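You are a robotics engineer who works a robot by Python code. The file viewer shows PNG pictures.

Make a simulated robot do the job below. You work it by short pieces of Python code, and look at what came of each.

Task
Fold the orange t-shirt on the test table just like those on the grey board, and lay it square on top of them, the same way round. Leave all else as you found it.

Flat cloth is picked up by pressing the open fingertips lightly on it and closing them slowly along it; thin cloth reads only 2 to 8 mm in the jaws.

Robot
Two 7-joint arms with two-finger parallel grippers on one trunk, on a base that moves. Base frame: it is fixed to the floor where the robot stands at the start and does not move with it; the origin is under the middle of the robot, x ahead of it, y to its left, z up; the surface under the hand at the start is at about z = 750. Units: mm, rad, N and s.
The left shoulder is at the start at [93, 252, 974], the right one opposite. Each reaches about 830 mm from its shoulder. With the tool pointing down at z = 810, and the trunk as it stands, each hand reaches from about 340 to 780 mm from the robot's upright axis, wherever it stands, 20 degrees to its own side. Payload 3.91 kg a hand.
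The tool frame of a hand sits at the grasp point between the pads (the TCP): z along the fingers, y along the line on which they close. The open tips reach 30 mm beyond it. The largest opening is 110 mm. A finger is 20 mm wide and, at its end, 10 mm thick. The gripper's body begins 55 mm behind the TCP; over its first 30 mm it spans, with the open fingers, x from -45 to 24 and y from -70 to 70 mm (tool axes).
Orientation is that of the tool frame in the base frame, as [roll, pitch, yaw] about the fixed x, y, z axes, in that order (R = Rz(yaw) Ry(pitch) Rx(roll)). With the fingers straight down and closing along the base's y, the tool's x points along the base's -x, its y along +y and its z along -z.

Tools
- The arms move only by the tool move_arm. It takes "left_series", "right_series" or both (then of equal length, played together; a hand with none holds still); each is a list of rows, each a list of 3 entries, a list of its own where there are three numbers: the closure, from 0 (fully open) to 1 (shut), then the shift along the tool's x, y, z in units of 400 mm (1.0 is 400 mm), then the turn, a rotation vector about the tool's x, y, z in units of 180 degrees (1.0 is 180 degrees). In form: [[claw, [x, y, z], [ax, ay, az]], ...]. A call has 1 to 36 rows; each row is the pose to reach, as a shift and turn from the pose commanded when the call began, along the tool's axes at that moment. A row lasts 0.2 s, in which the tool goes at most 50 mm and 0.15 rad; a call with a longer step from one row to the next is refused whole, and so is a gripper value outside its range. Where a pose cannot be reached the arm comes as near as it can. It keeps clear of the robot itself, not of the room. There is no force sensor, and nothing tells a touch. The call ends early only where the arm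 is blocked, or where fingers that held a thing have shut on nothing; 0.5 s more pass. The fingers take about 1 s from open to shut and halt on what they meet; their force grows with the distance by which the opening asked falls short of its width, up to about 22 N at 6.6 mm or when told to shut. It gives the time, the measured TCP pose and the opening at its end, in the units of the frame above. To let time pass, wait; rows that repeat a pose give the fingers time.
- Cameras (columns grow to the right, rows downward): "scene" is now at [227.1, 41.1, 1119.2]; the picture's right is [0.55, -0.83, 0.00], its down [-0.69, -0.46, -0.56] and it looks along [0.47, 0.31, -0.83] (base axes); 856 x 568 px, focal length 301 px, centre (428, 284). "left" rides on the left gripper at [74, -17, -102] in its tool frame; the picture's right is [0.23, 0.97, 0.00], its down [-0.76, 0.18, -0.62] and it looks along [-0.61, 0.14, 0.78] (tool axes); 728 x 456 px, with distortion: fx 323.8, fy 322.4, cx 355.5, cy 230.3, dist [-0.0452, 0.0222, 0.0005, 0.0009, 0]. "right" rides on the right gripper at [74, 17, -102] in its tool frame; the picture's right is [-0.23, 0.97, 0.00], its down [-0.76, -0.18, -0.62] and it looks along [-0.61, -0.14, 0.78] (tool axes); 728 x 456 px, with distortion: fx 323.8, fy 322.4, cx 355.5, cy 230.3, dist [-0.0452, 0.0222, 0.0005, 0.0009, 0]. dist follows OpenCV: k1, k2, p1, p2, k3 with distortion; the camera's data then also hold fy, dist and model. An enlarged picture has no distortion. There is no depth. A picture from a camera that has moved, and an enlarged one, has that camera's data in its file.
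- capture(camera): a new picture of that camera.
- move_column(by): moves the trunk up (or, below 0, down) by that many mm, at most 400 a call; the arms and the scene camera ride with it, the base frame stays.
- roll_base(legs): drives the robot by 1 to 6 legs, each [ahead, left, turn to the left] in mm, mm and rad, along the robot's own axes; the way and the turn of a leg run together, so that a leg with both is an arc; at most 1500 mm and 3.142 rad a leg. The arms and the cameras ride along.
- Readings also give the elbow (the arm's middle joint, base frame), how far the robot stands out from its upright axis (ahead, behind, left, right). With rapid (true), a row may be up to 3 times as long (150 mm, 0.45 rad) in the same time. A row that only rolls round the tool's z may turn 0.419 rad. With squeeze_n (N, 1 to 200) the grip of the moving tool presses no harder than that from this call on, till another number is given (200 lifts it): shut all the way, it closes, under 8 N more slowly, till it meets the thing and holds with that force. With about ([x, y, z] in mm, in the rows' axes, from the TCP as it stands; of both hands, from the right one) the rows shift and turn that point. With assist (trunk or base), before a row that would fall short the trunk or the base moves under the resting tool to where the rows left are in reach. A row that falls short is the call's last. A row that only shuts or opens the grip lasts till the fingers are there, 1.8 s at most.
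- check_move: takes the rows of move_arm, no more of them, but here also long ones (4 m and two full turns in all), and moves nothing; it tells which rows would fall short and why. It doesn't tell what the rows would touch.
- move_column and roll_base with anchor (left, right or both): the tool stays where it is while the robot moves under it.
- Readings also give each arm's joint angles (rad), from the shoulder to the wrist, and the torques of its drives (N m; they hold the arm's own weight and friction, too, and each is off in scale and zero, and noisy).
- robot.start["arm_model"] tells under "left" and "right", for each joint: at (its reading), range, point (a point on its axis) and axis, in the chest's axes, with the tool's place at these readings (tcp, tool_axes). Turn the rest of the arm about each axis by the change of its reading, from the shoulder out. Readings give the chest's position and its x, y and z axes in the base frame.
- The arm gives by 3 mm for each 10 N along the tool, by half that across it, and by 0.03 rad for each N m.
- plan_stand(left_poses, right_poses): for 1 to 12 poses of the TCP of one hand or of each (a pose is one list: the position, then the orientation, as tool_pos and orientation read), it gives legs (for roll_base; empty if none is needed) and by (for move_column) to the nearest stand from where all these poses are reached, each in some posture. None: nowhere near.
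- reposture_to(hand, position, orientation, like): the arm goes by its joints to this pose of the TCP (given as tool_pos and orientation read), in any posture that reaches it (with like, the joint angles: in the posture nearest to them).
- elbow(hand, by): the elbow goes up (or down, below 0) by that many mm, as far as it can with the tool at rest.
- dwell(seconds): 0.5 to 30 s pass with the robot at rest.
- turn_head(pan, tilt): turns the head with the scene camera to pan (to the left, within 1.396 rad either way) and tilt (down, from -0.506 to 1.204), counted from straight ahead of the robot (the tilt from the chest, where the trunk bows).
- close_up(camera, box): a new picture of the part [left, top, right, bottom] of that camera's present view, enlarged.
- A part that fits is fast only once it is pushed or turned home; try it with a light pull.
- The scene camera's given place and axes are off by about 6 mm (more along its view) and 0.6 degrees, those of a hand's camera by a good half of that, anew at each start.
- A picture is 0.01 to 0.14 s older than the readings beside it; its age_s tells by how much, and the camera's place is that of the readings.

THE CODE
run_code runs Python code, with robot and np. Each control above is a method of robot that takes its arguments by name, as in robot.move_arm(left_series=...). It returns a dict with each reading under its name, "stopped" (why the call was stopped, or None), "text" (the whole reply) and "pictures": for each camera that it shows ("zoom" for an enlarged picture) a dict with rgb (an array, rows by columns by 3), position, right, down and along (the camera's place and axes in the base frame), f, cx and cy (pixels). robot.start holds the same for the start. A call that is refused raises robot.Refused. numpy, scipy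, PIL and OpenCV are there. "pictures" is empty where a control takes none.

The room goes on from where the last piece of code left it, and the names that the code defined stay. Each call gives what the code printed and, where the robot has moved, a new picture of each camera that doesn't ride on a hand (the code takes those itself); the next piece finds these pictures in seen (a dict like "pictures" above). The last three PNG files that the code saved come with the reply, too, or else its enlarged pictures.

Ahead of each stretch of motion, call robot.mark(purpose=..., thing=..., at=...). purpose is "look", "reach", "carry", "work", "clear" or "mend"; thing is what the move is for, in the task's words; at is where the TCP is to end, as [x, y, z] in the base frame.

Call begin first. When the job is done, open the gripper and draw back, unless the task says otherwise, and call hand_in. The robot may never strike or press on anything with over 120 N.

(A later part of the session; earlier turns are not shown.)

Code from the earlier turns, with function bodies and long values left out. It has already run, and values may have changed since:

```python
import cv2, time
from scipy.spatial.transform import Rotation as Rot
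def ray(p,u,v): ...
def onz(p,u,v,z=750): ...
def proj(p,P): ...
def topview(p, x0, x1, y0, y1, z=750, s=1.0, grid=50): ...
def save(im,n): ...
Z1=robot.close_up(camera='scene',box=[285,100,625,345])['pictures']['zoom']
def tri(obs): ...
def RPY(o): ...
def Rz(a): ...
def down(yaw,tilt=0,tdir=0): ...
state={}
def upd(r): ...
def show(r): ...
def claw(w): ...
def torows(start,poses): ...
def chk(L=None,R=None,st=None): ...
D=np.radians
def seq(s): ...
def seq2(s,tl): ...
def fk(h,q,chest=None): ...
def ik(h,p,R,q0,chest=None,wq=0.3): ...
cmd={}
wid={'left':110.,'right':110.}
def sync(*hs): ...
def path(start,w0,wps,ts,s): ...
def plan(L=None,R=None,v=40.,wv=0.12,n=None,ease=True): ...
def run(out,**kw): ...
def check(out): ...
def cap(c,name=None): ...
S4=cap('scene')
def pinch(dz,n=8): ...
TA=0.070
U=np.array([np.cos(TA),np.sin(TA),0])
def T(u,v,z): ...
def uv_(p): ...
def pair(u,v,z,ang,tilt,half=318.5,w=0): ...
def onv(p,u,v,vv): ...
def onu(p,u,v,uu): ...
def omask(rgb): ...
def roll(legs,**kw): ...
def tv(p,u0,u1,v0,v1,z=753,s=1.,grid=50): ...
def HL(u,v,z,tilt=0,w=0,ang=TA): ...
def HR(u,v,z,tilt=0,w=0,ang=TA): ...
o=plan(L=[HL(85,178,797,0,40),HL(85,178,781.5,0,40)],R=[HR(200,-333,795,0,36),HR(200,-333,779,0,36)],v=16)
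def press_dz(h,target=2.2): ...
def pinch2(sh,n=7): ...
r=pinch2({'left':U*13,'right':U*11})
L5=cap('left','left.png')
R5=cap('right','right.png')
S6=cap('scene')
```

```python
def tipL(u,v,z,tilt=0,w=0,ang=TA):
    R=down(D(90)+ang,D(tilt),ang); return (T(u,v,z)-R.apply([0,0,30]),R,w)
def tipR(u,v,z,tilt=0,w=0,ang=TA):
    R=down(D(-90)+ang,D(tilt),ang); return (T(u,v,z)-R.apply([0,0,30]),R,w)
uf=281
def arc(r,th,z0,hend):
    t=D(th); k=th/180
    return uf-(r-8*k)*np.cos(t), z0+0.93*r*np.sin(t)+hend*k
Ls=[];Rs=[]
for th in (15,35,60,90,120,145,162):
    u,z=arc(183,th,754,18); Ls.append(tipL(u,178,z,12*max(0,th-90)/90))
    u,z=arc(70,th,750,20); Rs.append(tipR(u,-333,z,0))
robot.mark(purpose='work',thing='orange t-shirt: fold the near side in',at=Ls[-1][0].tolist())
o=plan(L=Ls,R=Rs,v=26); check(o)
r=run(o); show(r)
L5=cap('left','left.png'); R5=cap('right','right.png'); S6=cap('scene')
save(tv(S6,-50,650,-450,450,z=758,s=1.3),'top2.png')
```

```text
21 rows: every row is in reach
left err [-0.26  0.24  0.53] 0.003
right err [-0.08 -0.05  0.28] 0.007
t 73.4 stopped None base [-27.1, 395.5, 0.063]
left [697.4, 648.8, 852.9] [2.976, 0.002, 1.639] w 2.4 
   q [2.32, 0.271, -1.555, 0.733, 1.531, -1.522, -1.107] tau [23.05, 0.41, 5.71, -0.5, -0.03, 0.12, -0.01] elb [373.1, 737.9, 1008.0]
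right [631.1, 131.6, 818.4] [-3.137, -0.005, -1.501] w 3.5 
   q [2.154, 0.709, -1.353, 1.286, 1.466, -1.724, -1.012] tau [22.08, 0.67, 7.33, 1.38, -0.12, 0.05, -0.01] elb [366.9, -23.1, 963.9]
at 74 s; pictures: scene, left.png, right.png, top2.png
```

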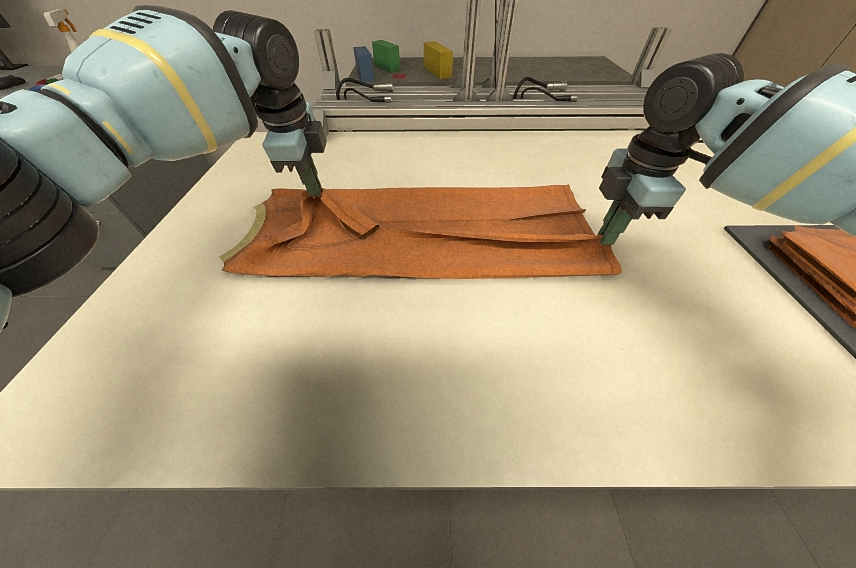

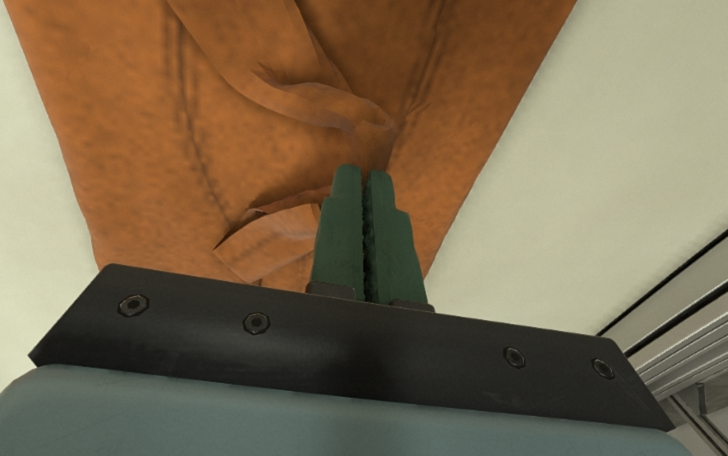

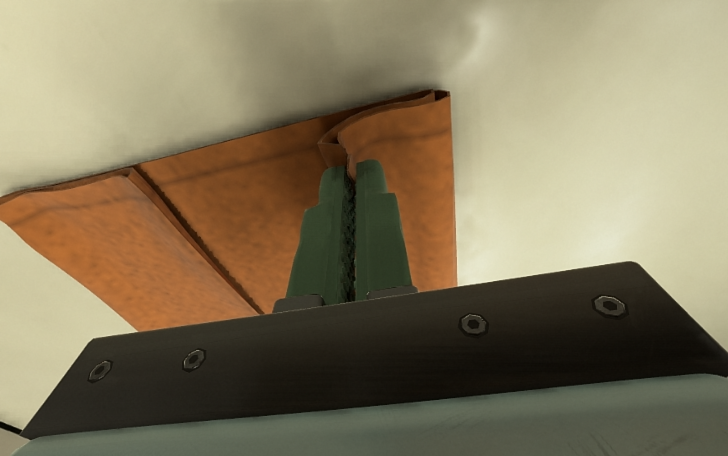

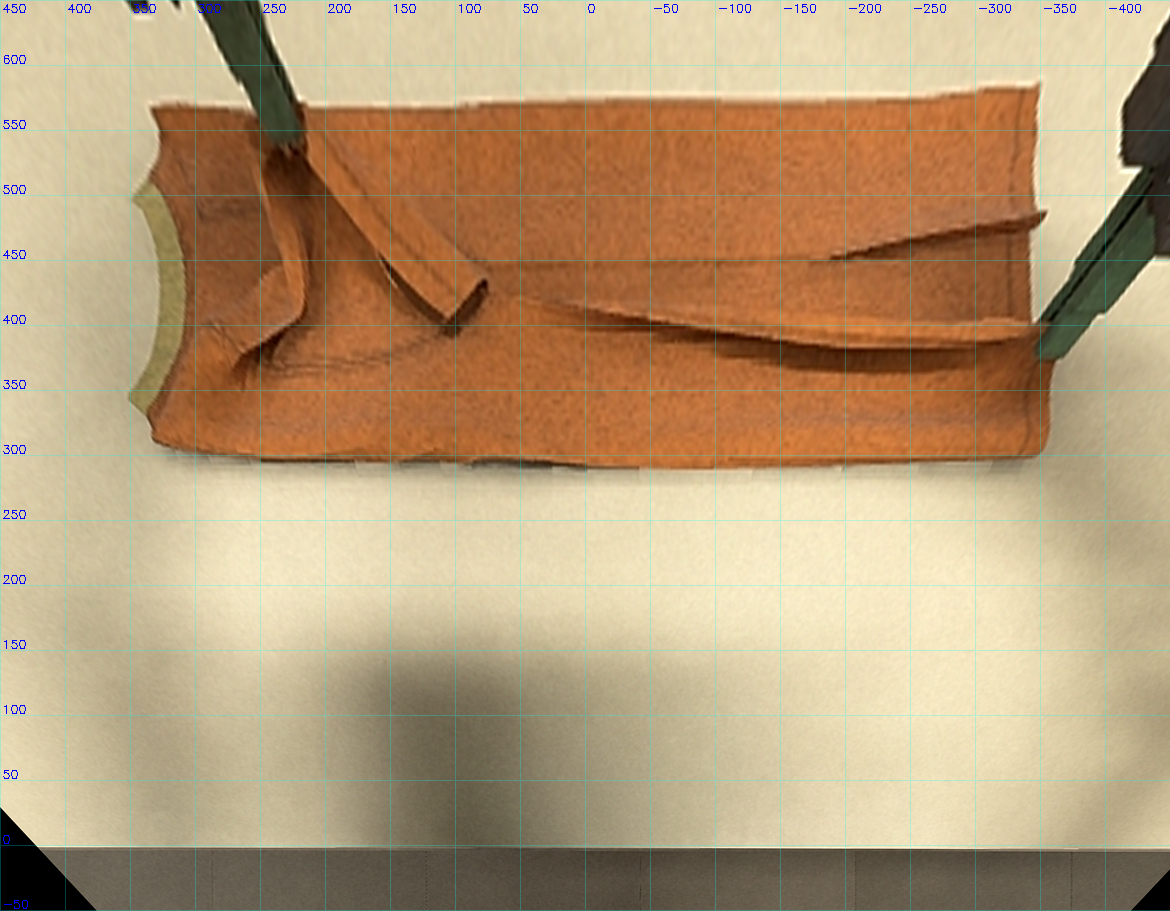

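```python
ZA=robot.close_up(camera='scene',box=[215,165,400,290])['pictures']['zoom']
ZB=robot.close_up(camera='scene',box=[460,175,640,290])['pictures']['zoom']
ZD=robot.close_up(camera='right',box=[280,70,480,200])['pictures']['zoom']
save(ZA['rgb'],'z1.png'); save(ZB['rgb'],'z2.png'); save(ZD['rgb'],'z3.png')
print(uv_(onz(R5,450,92,760)),uv_(onz(R5,0,198,768)),uv_(onz(L5,5,0,760)),uv_(onz(L5,95,260,760)),uv_(onz(L5,577,0,765)),uv_(onz(L5,425,280,765)))
```

```text
[ 289.05 -355.23  760.  ] [ 542.8 -357.6  768. ] [294.81 209.93 760.  ] [289.63  50.47 760.  ] [558.06 269.27 765.  ] [556.37  46.78 765.  ]
at 74 s; pictures: z1.png, z2.png, z3.png
```

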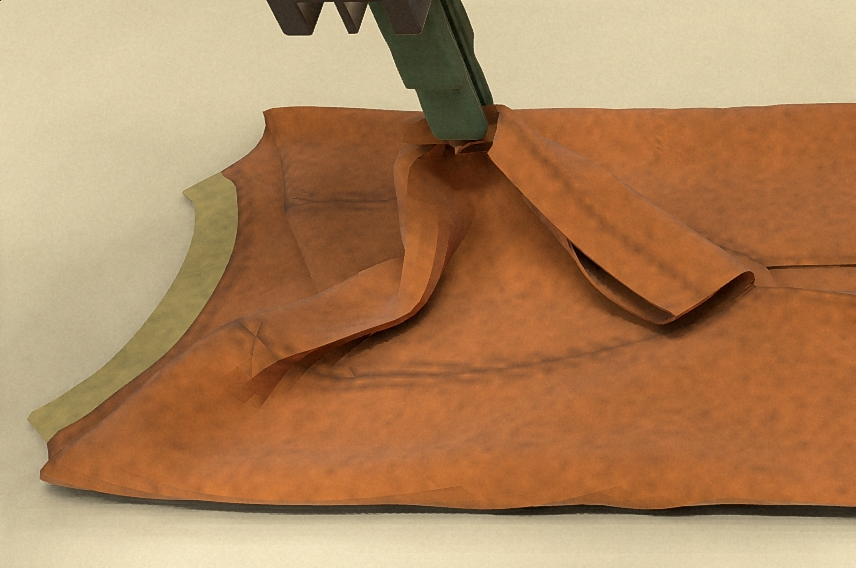

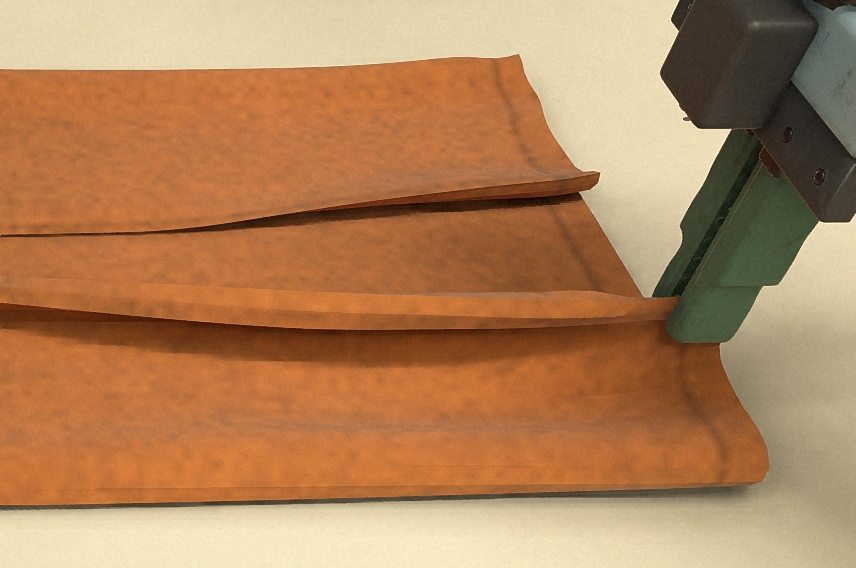

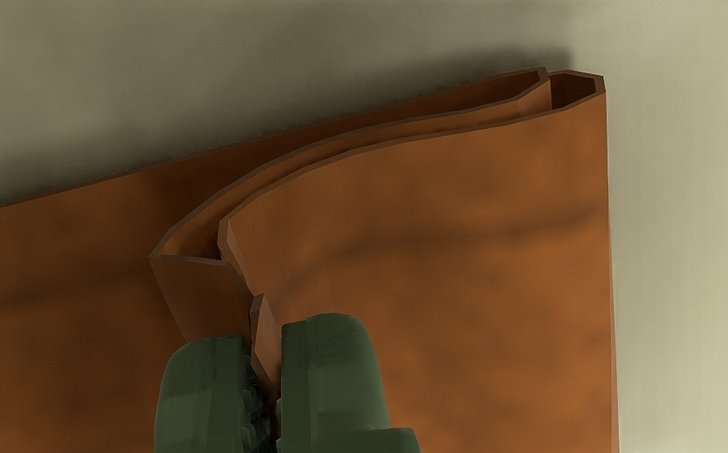

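```python
Ls=[tipL(424,178,815,10),tipL(430,178,790,10),tipL(437,178,774,10)]
Rs=[tipR(321,-333,789),tipR(321,-333,780),tipR(324,-333,770)]
o=plan(L=Ls,R=Rs,v=10); check(o)
r=run(o)
L5=cap('left','left.png'); R5=cap('right','right.png'); S6=cap('scene')
save(tv(S6,200,650,-450,450,z=760,s=1.3),'top2.png')
```

```text
10 rows: every row is in reach
left err [0.72 0.54 0.56] 0.003
right err [ 0.2  -0.08  0.8 ] 0.006
at 76 s; pictures: scene, left.png, right.png, top2.png
```

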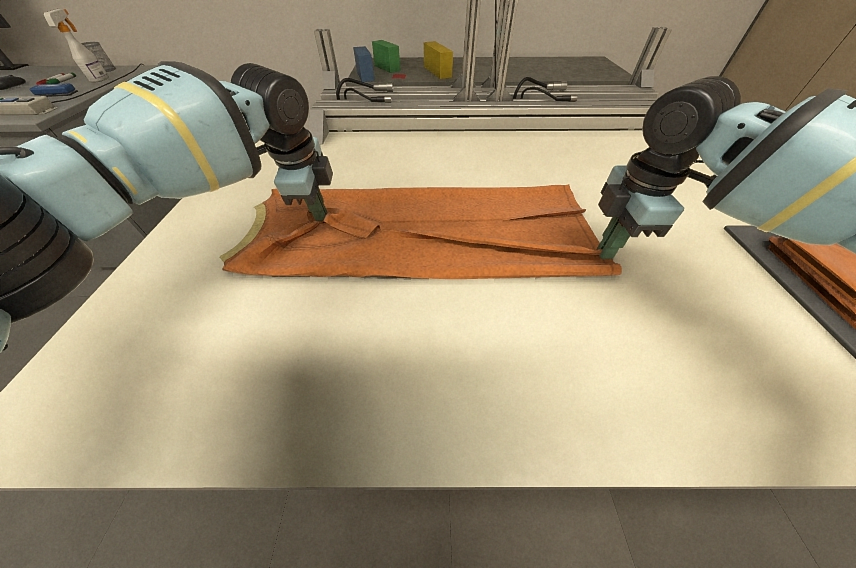

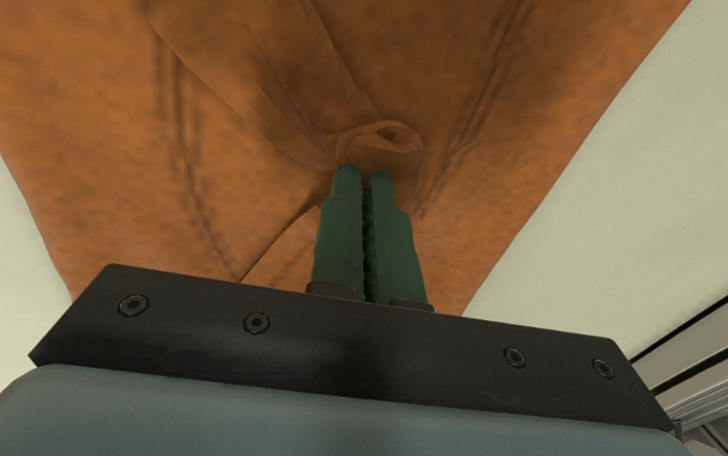

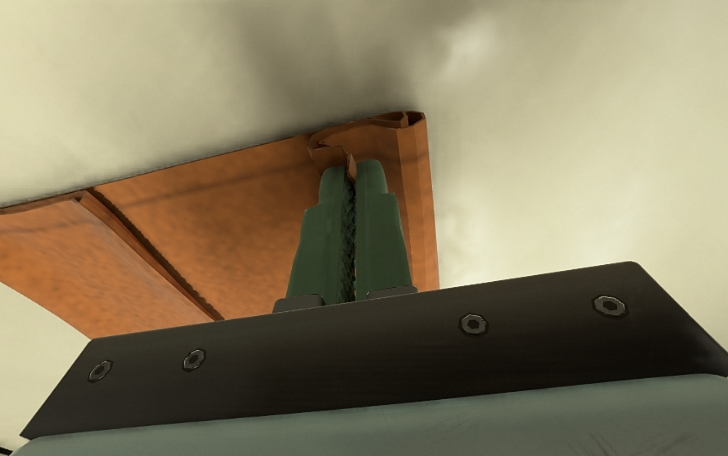

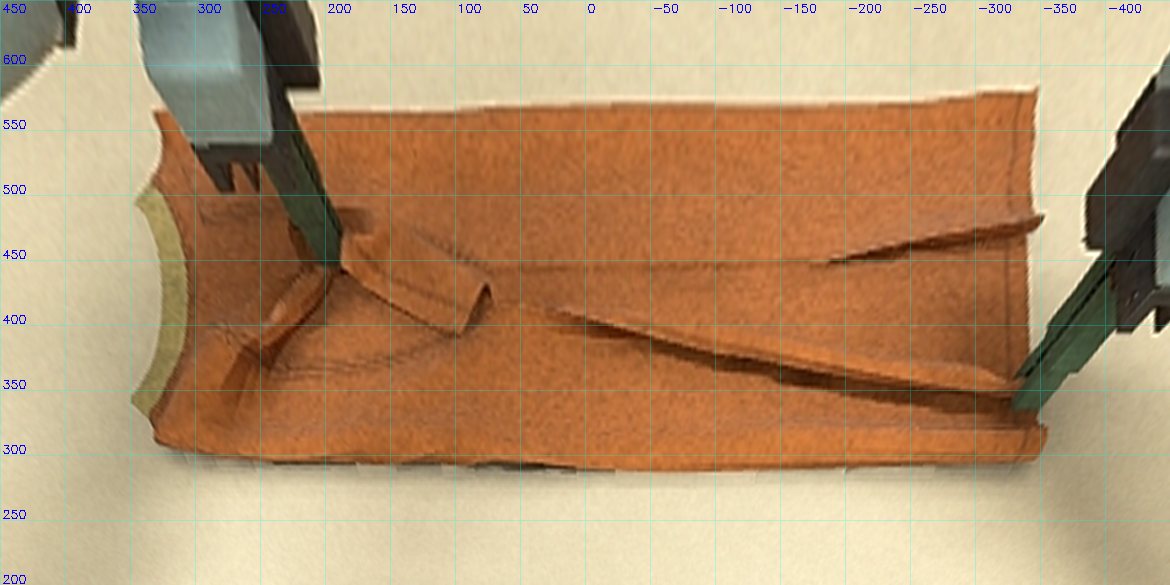

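```python
ims=[]
for z in (772,782,792):
    row=[topview(p,320,760,-480,-120,z=z,s=1.1) for p in (S4,Z1)]
    ims.append(np.vstack(row))
save(np.hstack(ims),'cmp.png')
save(cv2.resize(S4['rgb'][180:350,690:856],None,fx=5,fy=5,interpolation=cv2.INTER_CUBIC),'z1.png')
```

```text
at 76 s; pictures: cmp.png, z1.png
```

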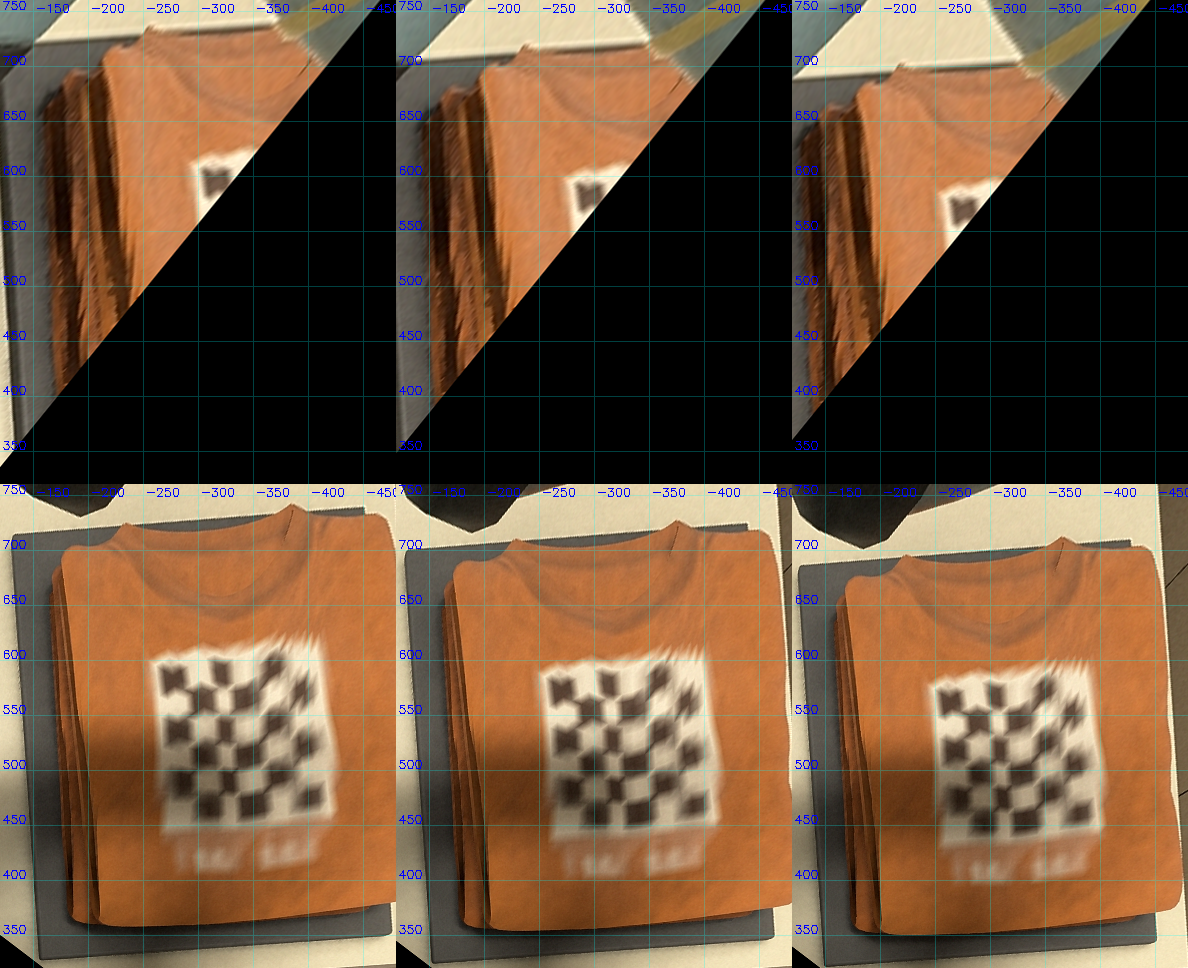

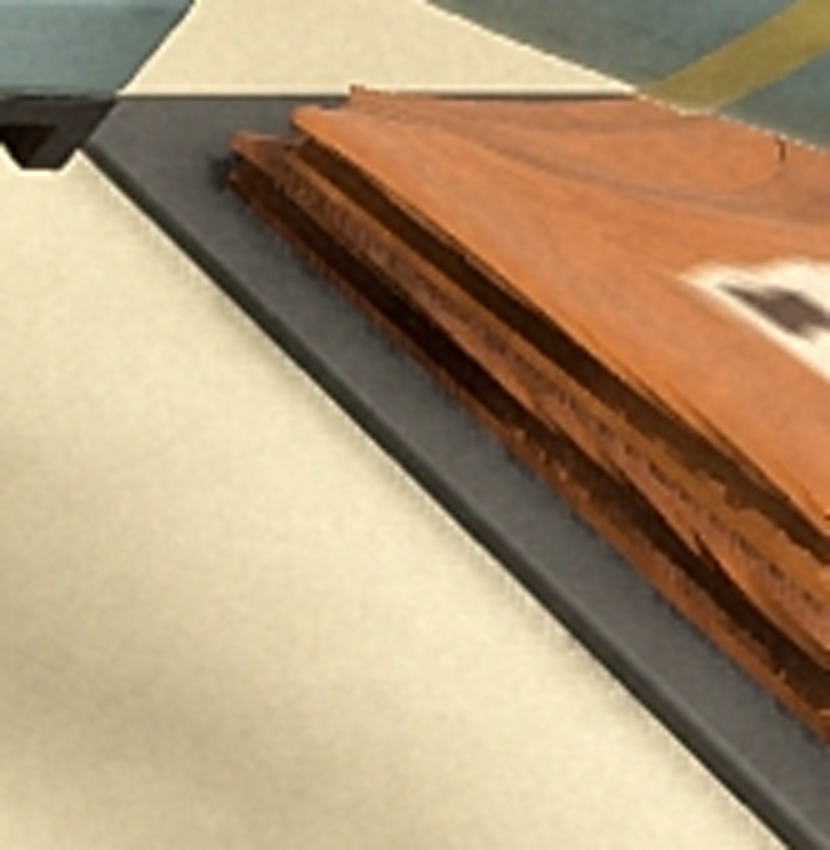

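```python
Ls=[tipL(450,178,784,10),tipL(464,178,780,10)]
Rs=[tipR(338,-333,776,-4),tipR(351,-333,772,-8)]
o=plan(L=Ls,R=Rs,v=10); check(o)
r=run(o)
robot.mark(purpose='clear',thing='orange t-shirt',at=tipL(470,200,860,12)[0].tolist())
Ls=[tipL(472,178,778,12,w=22),tipL(500,178,778,22,w=26),tipL(505,185,810,24,w=30),tipL(460,215,870,16,w=36)]
Rs=[tipR(359,-333,770,-6,w=22),tipR(387,-333,768,0,w=26),tipR(395,-335,800,0,w=30),tipR(380,-345,860,0,w=36)]
o=plan(L=Ls,R=Rs,v=14); check(o)
r=run(o); show(r)
L5=cap('left','left.png'); R5=cap('right','right.png'); S6=cap('scene')
ZA=robot.close_up(camera='scene',box=[205,150,645,300])['pictures']['zoom']
ZB=robot.close_up(camera='scene',box=[215,165,400,290])['pictures']['zoom']
save(np.vstack([ZA['rgb'][130:440],ZB['rgb']]),'z1.png')
```

```text
6 rows: every row is in reach
left err [-0.42 -0.05  0.46] 0.004
right err [0.1  0.24 0.09] 0.004
14 rows: every row is in reach
left err [0.41 0.13 0.96] 0.004
right err [ 0.7  -0.12  1.2 ] 0.005
t 81.0 stopped None base [-27.1, 395.5, 0.063]
left [704.0, 686.2, 899.8] [2.859, -0.002, 1.639] w 35.4 
   q [2.372, 0.374, -1.518, 0.826, 1.477, -1.494, -1.117] tau [22.18, -0.78, 6.21, -0.99, -0.05, 0.23, -0.08] elb [360.0, 770.9, 1026.9]
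right [671.9, 122.3, 891.2] [3.14, 0.004, -1.503] w 36.5 
   q [2.292, 0.552, -1.33, 0.929, 1.456, -1.833, -1.204] tau [24.37, -1.47, 6.02, 1.26, -0.2, -0.07, -0.04] elb [390.1, 23.8, 1005.1]
at 81 s; pictures: scene, left.png, right.png, z1.png
```

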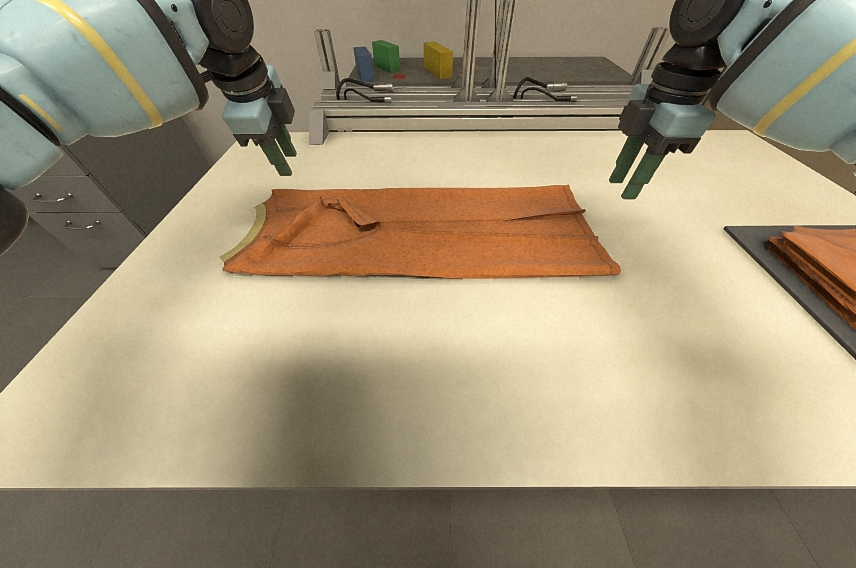

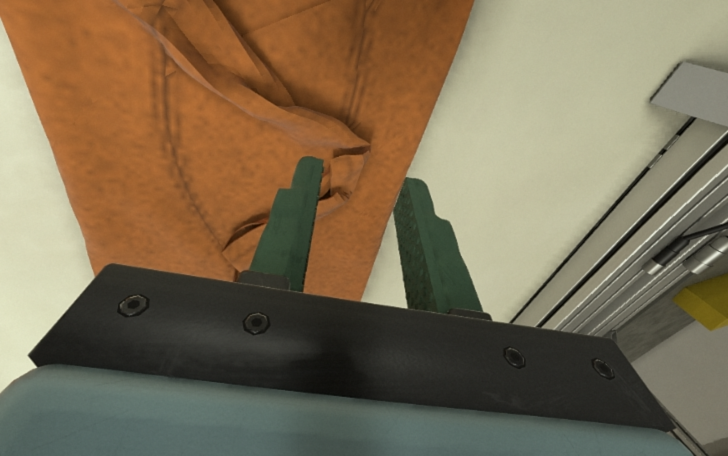

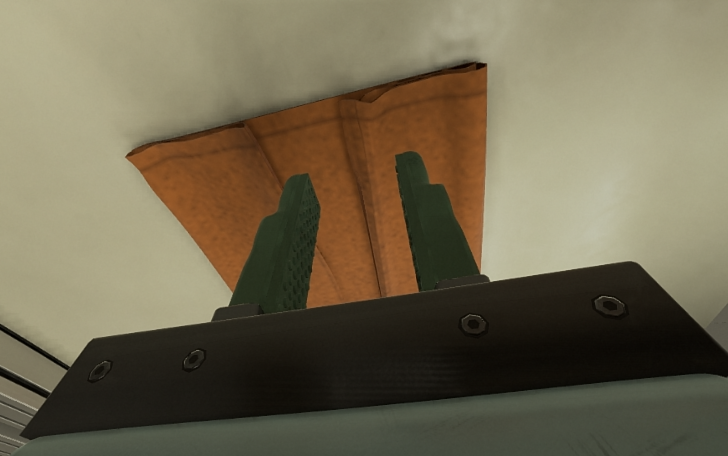

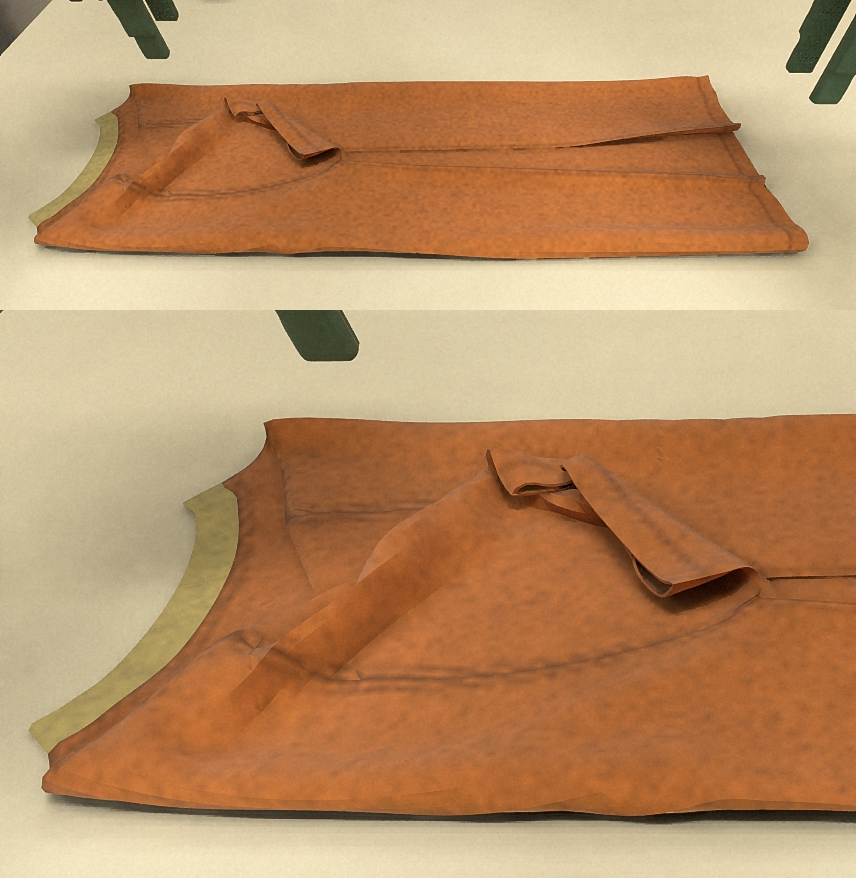

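```python
ZL=robot.close_up(camera='left',box=[110,0,430,290])['pictures']['zoom']; save(ZL['rgb'],'z2.png')
ZB=robot.close_up(camera='scene',box=[260,180,400,270])['pictures']['zoom']; save(ZB['rgb'],'z1.png')
save(np.hstack([tv(L5,270,590,20,360,z=768,s=1.8,grid=20),tv(ZB,270,590,20,360,z=768,s=1.8,grid=20)]),'top2.png')
```

```text
at 81 s; pictures: z2.png, z1.png, top2.png
```

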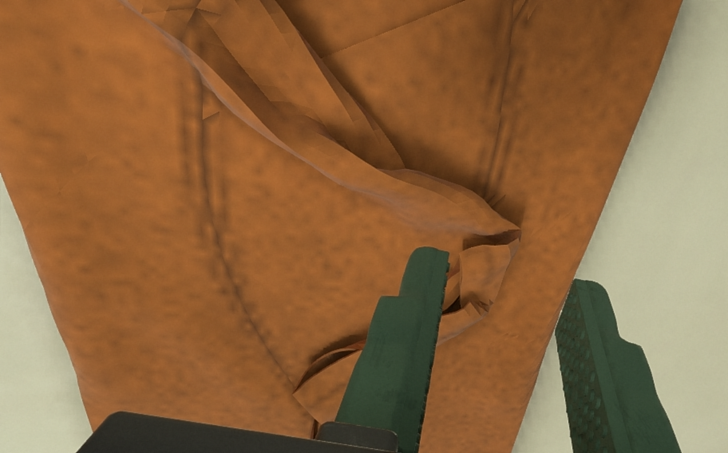

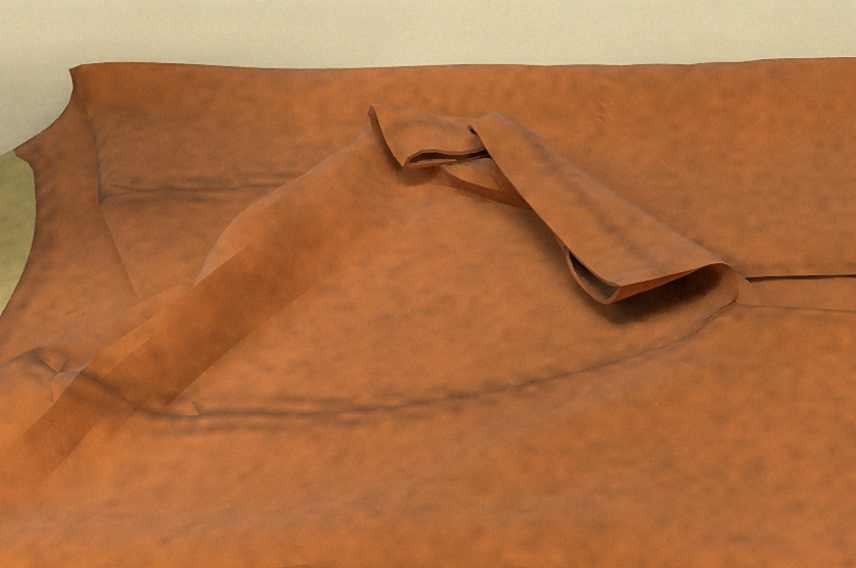

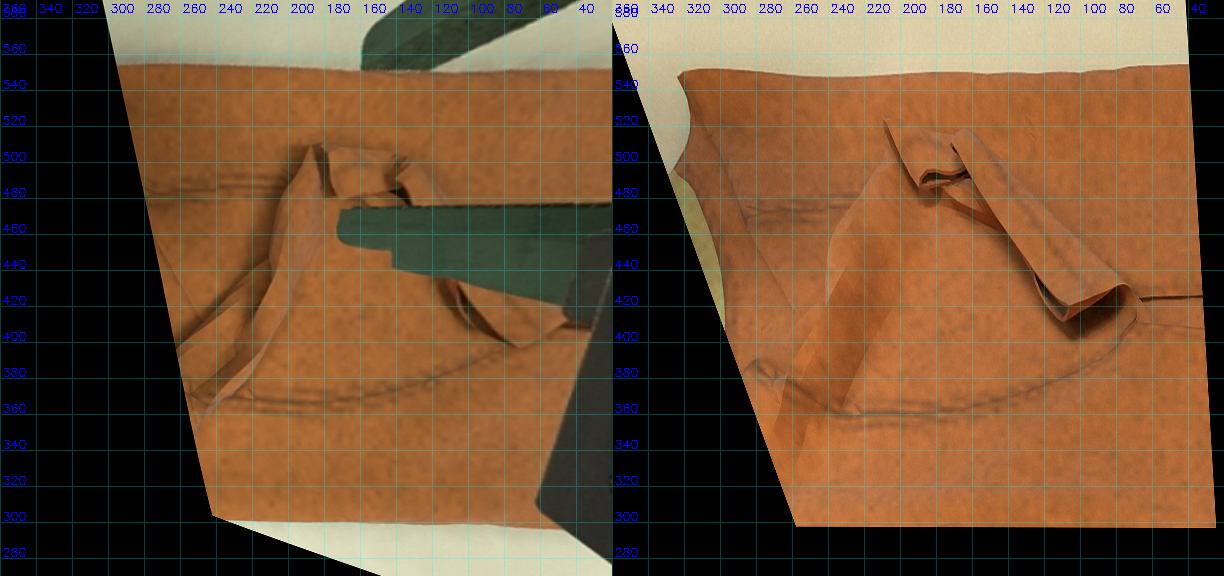

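```python
def strk(u,v,z,tilt,w,hd=-50):
    R=down(D(hd+180)+TA,D(tilt),D(hd)+TA); return (T(u,v,z)-R.apply([0,0,30]),R,w)
d=np.array([0.643,-0.766]); c=np.array([441,123.])
Ls=[strk(*(c-30*d),805,20,58),strk(*(c-27*d),770,20,58),strk(*(c+20*d),769.5,26,58),strk(*(c+82*d),769,33,58),strk(*(c+84*d),800,33,58),strk(440,120,870,22,50,-30)]
robot.mark(purpose='work',thing='orange t-shirt: smooth the curled cuff',at=Ls[3][0].tolist())
o=plan(L=Ls,v=16); check(o)
```

```text
28 rows: every row is in reach
at 81 s; pictures: scene
```

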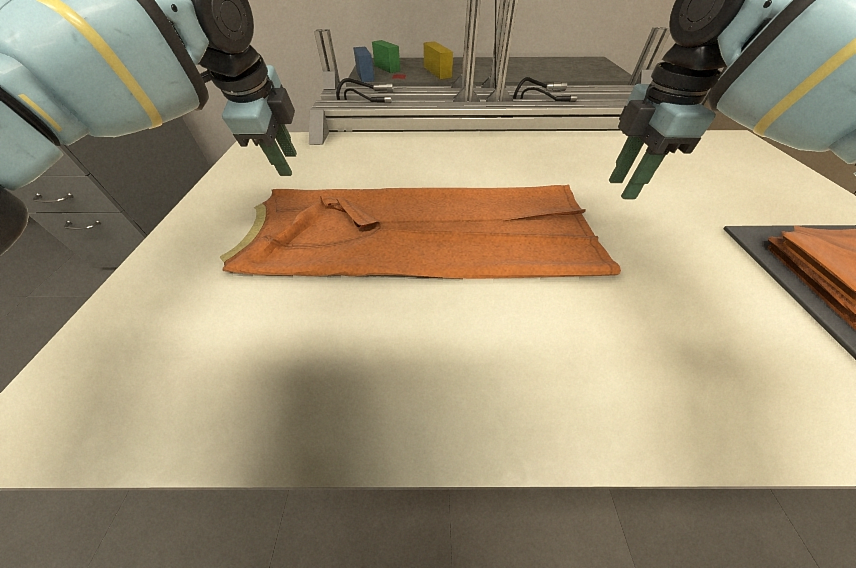

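```python
o=plan(L=Ls[:3],v=16)
r=run(o); show(r)
L5=cap('left','left.png')
ZB=robot.close_up(camera='scene',box=[260,160,420,270])['pictures']['zoom']; save(ZB['rgb'],'z1.png')
```

```text
left err [0.22 0.08 0.24] 0.002
t 84.4 stopped None base [-27.1, 395.5, 0.063]
left [704.3, 588.7, 796.7] [3.14, 0.454, 2.339] w 56.4 
   q [2.14, 0.375, -1.424, 0.958, 1.578, -1.19, -0.316] tau [21.85, 0.5, 7.2, 0.71, 0.07, 0.55, 0.01] elb [364.1, 771.8, 955.0]
right [671.6, 122.1, 891.0] [3.14, 0.004, -1.503] w 36.5 
   q [2.292, 0.553, -1.33, 0.93, 1.456, -1.833, -1.204] tau [23.51, -0.85, 5.95, 1.28, -0.08, 0.04, -0.01] elb [389.9, 23.0, 1005.2]
at 85 s; pictures: scene, left.png, z1.png
```

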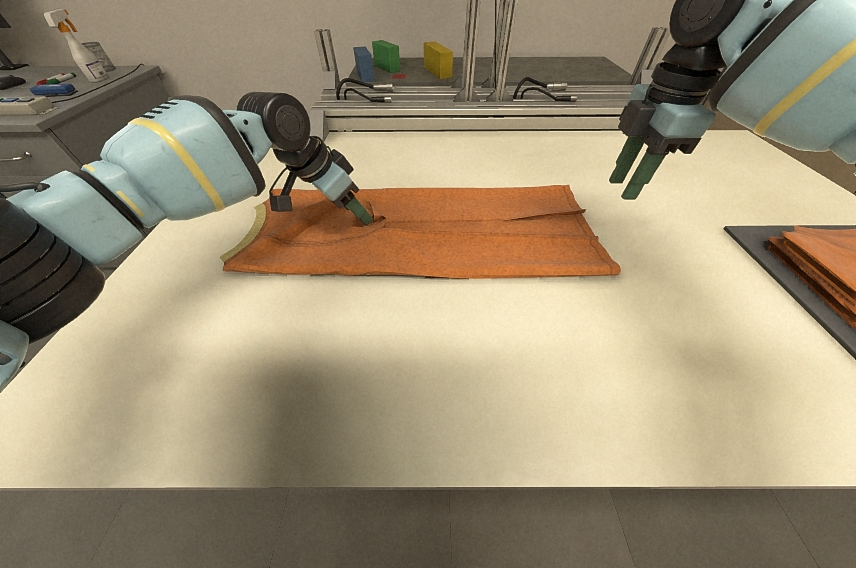

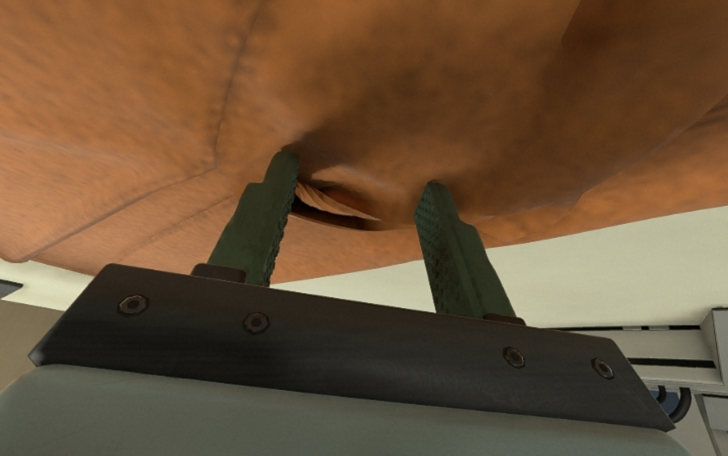

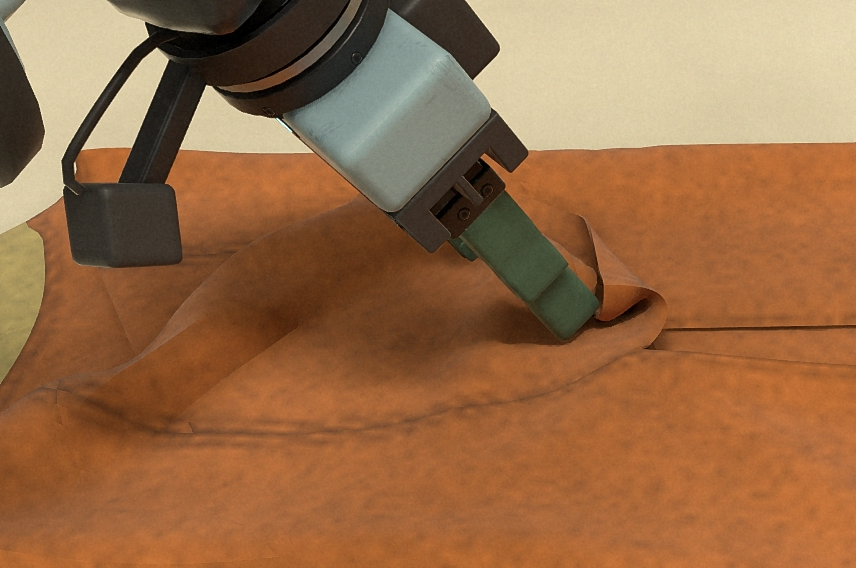

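```python
Ls=[strk(*(c+26*d),775,27,58),strk(*(c+86*d),775,34,58),strk(*(c+86*d),800,33,58),strk(430,170,880,18,50,-25)]
o=plan(L=Ls,v=16); check(o)
r=run(o); show(r)
L5=cap('left','left.png'); S6=cap('scene')
ZB=robot.close_up(camera='scene',box=[215,165,410,295])['pictures']['zoom']; save(ZB['rgb'],'z1.png')
save(tv(S6,200,650,-450,450,z=760,s=1.3),'top2.png')
```

```text
20 rows: every row is in reach
left err [ 0.2  -0.28  0.47] 0.006
t 89.2 stopped None base [-27.1, 395.5, 0.063]
left [676.6, 642.7, 909.0] [3.138, 0.317, 2.77] w 50.5 
   q [2.353, 0.456, -1.447, 1.066, 1.529, -1.48, 0.182] tau [20.66, 0.29, 7.57, -0.97, -0.01, 0.29, -0.07] elb [350.9, 796.0, 1022.1]
right [671.6, 122.0, 890.8] [3.14, 0.004, -1.503] w 36.5 
   q [2.29, 0.553, -1.33, 0.93, 1.456, -1.833, -1.204] tau [23.75, -1.25, 6.02, 1.55, -0.09, 0.04, 0.05] elb [388.9, 22.9, 1004.8]
at 89 s; pictures: scene, left.png, z1.png, top2.png
```

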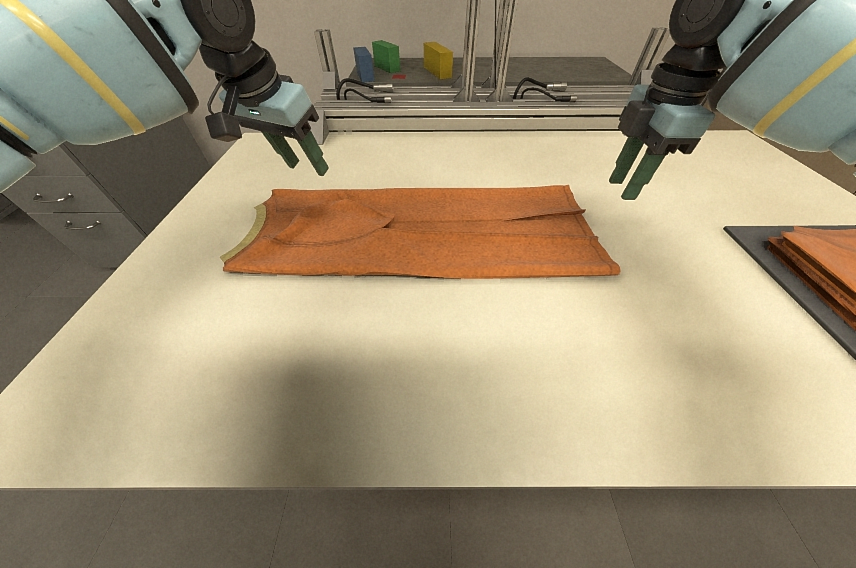

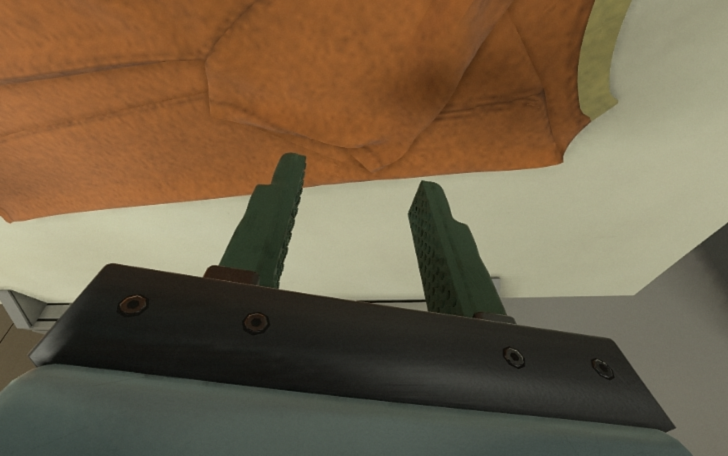

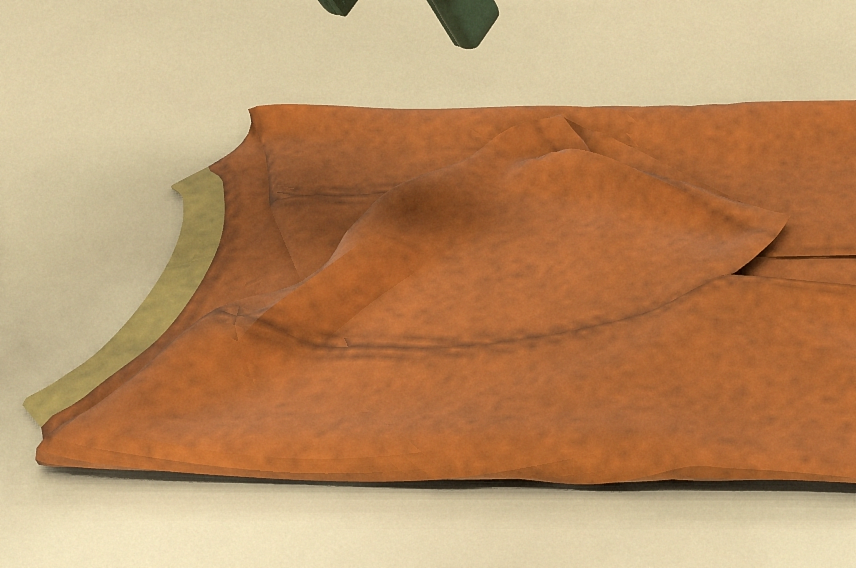

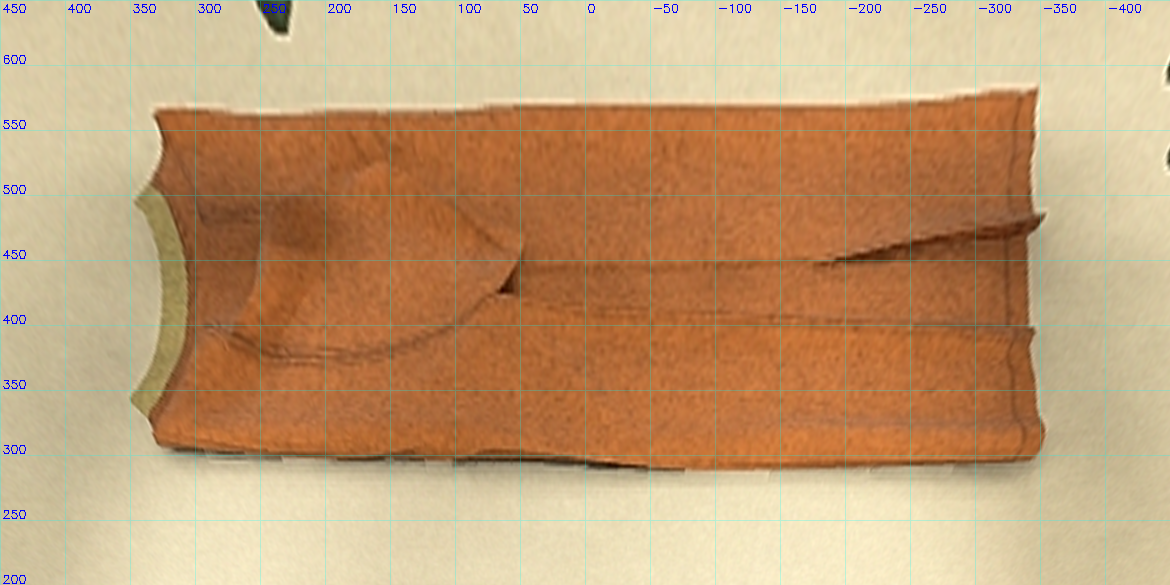

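```python
def tool(u,v,z,cam,ty=0,tx=0,w=0,ang=0):
    """tip at u,v,z; closing along v; cam=-1: camera on the near side, +1: far side; ty: tips lean to +u; tx: tips lean to +v; all turned by ang"""
    R=Rot.from_euler('xyz',[np.pi,0,0 if cam>0 else np.pi])
    R=Rz(TA+D(ang))*Rot.from_rotvec([D(tx),0,0])*Rot.from_rotvec([0,-D(ty),0])*R
    return (T(u,v,z)-R.apply([0,0,30]),R,w)
def emu(b,poses):
    "poses as they would be seen from the stand b=(u,v,heading deg), put before the present stand"
    pb=T(b[0],b[1],0); Rb=Rz(TA+D(b[2])); pc=np.r_[state['base'][:2],0]; Rc=Rz(state['base'][2]); M=Rc*Rb.inv()
    return [(pc+M.apply(p-pb),M*R,w) for p,R,w in poses]
import re
def short(t): return ' | '.join(l[:175] for l in t.split('\n'))
for b0 in ((-230,0),(-215,-15),(-200,0)):
  for camL in (1,-1):
    for dv in (-100,0,100,180):
        b=(b0[0],-340-dv,b0[1])
        L=[tool(535,-340,860,camL,20),tool(535,-340,754,camL,20)]; R=[tool(315,-340,860,-1,0),tool(315,-340,750,-1,0)]
        print(b0,camL,dv,short(chk(emu(b,L),emu(b,R))))
```

```text
(-230, 0) 1 -100 left hand would fall short: row 1, 2 (row 1: the arm would meet the robot's body; short by 135.0 mm and 1.204 rad; no clear posture reaches the last pose from here; it does wi
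(-230, 0) 1 0 left hand would fall short: row 1, 2 (row 1: the arm would meet the robot's body; short by 42.0 mm and 0.559 rad; the last pose is in reach with the trunk moved by -50.0 mm; w
(-230, 0) 1 100 left hand would fall short: row 1, 2 (row 1: the arm would meet the other arm; short by 3.0 mm and 0.087 rad; another posture of the arm reaches the last pose; with assist the | right hand would fall short: row 1, 2 (row 1: the arm would meet the other arm; short by 12.0 mm and 0.035 rad; another posture of the arm reaches the last pose; with assist t
(-230, 0) 1 180 right hand would fall short: row 1, 2 (row 1: the arm would meet the robot's body; short by 76.0 mm and 0.244 rad; no clear posture reaches the last pose from here; it does wi
(-230, 0) -1 -100 left hand would fall short: row 1, 2 (row 1: the arm would meet the robot's body; short by 112.0 mm and 0.157 rad; no clear posture reaches the last pose from here; it does wi
(-230, 0) -1 0 left hand would fall short: row 1, 2 (row 1: the arm is stretched; short by 28.0 mm and 0.052 rad; the last pose is in reach with the trunk moved by -50.0 mm; with assist the 
(-230, 0) -1 100 left hand would fall short: row 1, 2 (row 1: the arm would meet the other arm; short by 10.0 mm and 0.035 rad; another posture of the arm reaches the last pose; with assist th
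(-230, 0) -1 180 right hand would fall short: row 1, 2 (row 1: the arm would meet the robot's body; short by 76.0 mm and 0.227 rad; no clear posture reaches the last pose from here; it does wi
(-215, -15) 1 -100 every row is in reach
(-215, -15) 1 0 right hand would fall short: row 1 (row 1: the arm would meet the robot's body; short by 8.0 mm and 0.017 rad; another posture of the arm reaches the last pose; with assist th
(-215, -15) 1 100 right hand would fall short: row 1, 2 (row 1: the arm would meet the robot's body; short by 114.0 mm and 0.244 rad; no clear posture reaches the last pose from here; it does w
(-215, -15) 1 180 right hand would fall short: row 1, 2 (row 1: the arm would meet the robot's body; short by 198.0 mm and 0.401 rad; no clear posture reaches the last pose from here; it does w
(-215, -15) -1 -100 every row is in reach
(-215, -15) -1 0 right hand would fall short: row 1 (row 1: the arm would meet the robot's body; short by 8.0 mm and 0.017 rad; another posture of the arm reaches the last pose; with assist th
(-215, -15) -1 100 right hand would fall short: row 1, 2 (row 1: the arm would meet the robot's body; short by 114.0 mm and 0.262 rad; no clear posture reaches the last pose from here; it does w
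(-215, -15) -1 180 right hand would fall short: row 1, 2 (row 1: the arm would meet the robot's body; short by 197.0 mm and 0.401 rad; no clear posture reaches the last pose from here; it does w
(-200, 0) 1 -100 left hand would fall short: row 1, 2 (row 1: the arm would meet the robot's body; short by 101.0 mm and 0.908 rad; no clear posture reaches the last pose from here; it does wi
(-200, 0) 1 0 every row is in reach
(-200, 0) 1 100 every row is in reach
(-200, 0) 1 180 right hand would fall short: row 1, 2 (row 1: the arm would meet the robot's body; short by 61.0 mm and 0.192 rad; no clear posture reaches the last pose from here; it does wi
(-200, 0) -1 -100 left hand would fall short: row 1, 2 (row 1: the arm would meet the robot's body; short by 83.0 mm and 0.122 rad; no clear posture reaches the last pose from here; it does wit
(-200, 0) -1 0 every row is in reach
(-200, 0) -1 100 every row is in reach
(-200, 0) -1 180 right hand would fall short: row 1, 2 (row 1: the arm would meet the robot's body; short by 60.0 mm and 0.175 rad; no clear posture reaches the last pose from here; it does wi
at 89 s; pictures: scene
```

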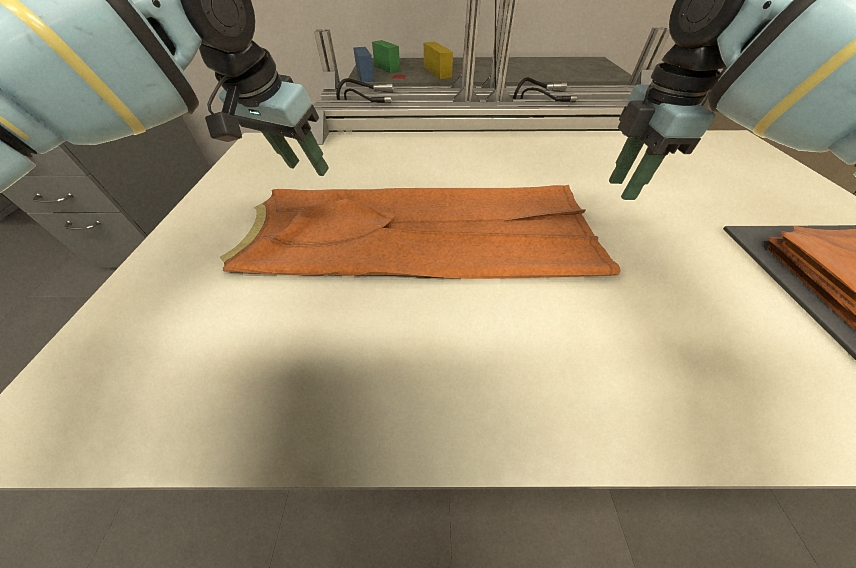

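```python
def code(t):
    if 'every row' in t: return 'ok'
    s=''
    for l in t.split('\n'):
        m=re.search(r'(left|right) hand would fall short: row ([\d, ]+) \(row \d+: (.*?); short by ([\d.]+)',l)
        if m: s+=m.group(1)[0].upper()+m.group(2).replace(' ','')+':'+m.group(3)[-9:]+' '+m.group(4)+' '
    return s or t[:60]
for b0 in ((-215,-12),(-215,-22),(-215,-32),(-240,-22)):
    print(b0)
    for dv in (-340,-280,-220,-160,-100,-40,20):
        b=(b0[0],-340-dv,b0[1])
        L=[tool(535,-340,860,-1,15),tool(535,-340,754,-1,15),tool(535,-340,950,-1,25)]; R=[tool(315,-340,860,-1,0),tool(315,-340,750,-1,0),tool(315,-340,950,-1,15)]
        print('  ',dv,code(chk(emu(b,L),emu(b,R))))
```

```text
(-215, -12)
   -340 L1,2,3:stretched 234.0 
   -280 L1,2,3:stretched 174.0 
   -220 L1,2,3:stretched 115.0 
   -160 L1,2,3:stretched 62.0 
   -100 L1,2:ot's body 9.0 
   -40 ok
   20 ok
(-215, -22)
   -340 L1,2,3:stretched 142.0 
   -280 L1,2,3:stretched 86.0 
   -220 L1,2,3:stretched 33.0 
   -160 ok
   -100 ok
   -40 R1,2,3:ot's body 35.0 
   20 R1,2,3:ot's body 93.0 
(-215, -32)
   -340 L1,2,3:stretched 57.0 
   -280 L1,2,3:stretched 15.0 
   -220 ok
   -160 R1,2:ot's body 29.0 
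   -100 R1,2,3:ot's body 74.0 
   -40 R1,2,3:ot's body 124.0 
   20 R1,2,3:ot's body 177.0 
(-240, -22)
   -340 L1,2,3:stretched 156.0 
   -280 L1,2,3:stretched 102.0 
   -220 L1,2,3:stretched 52.0 
   -160 L1,2:stretched 10.0 
   -100 ok
   -40 R1,2,3:ot's body 57.0 
   20 R1,2,3:ot's body 113.0
at 89 s; pictures: scene
```

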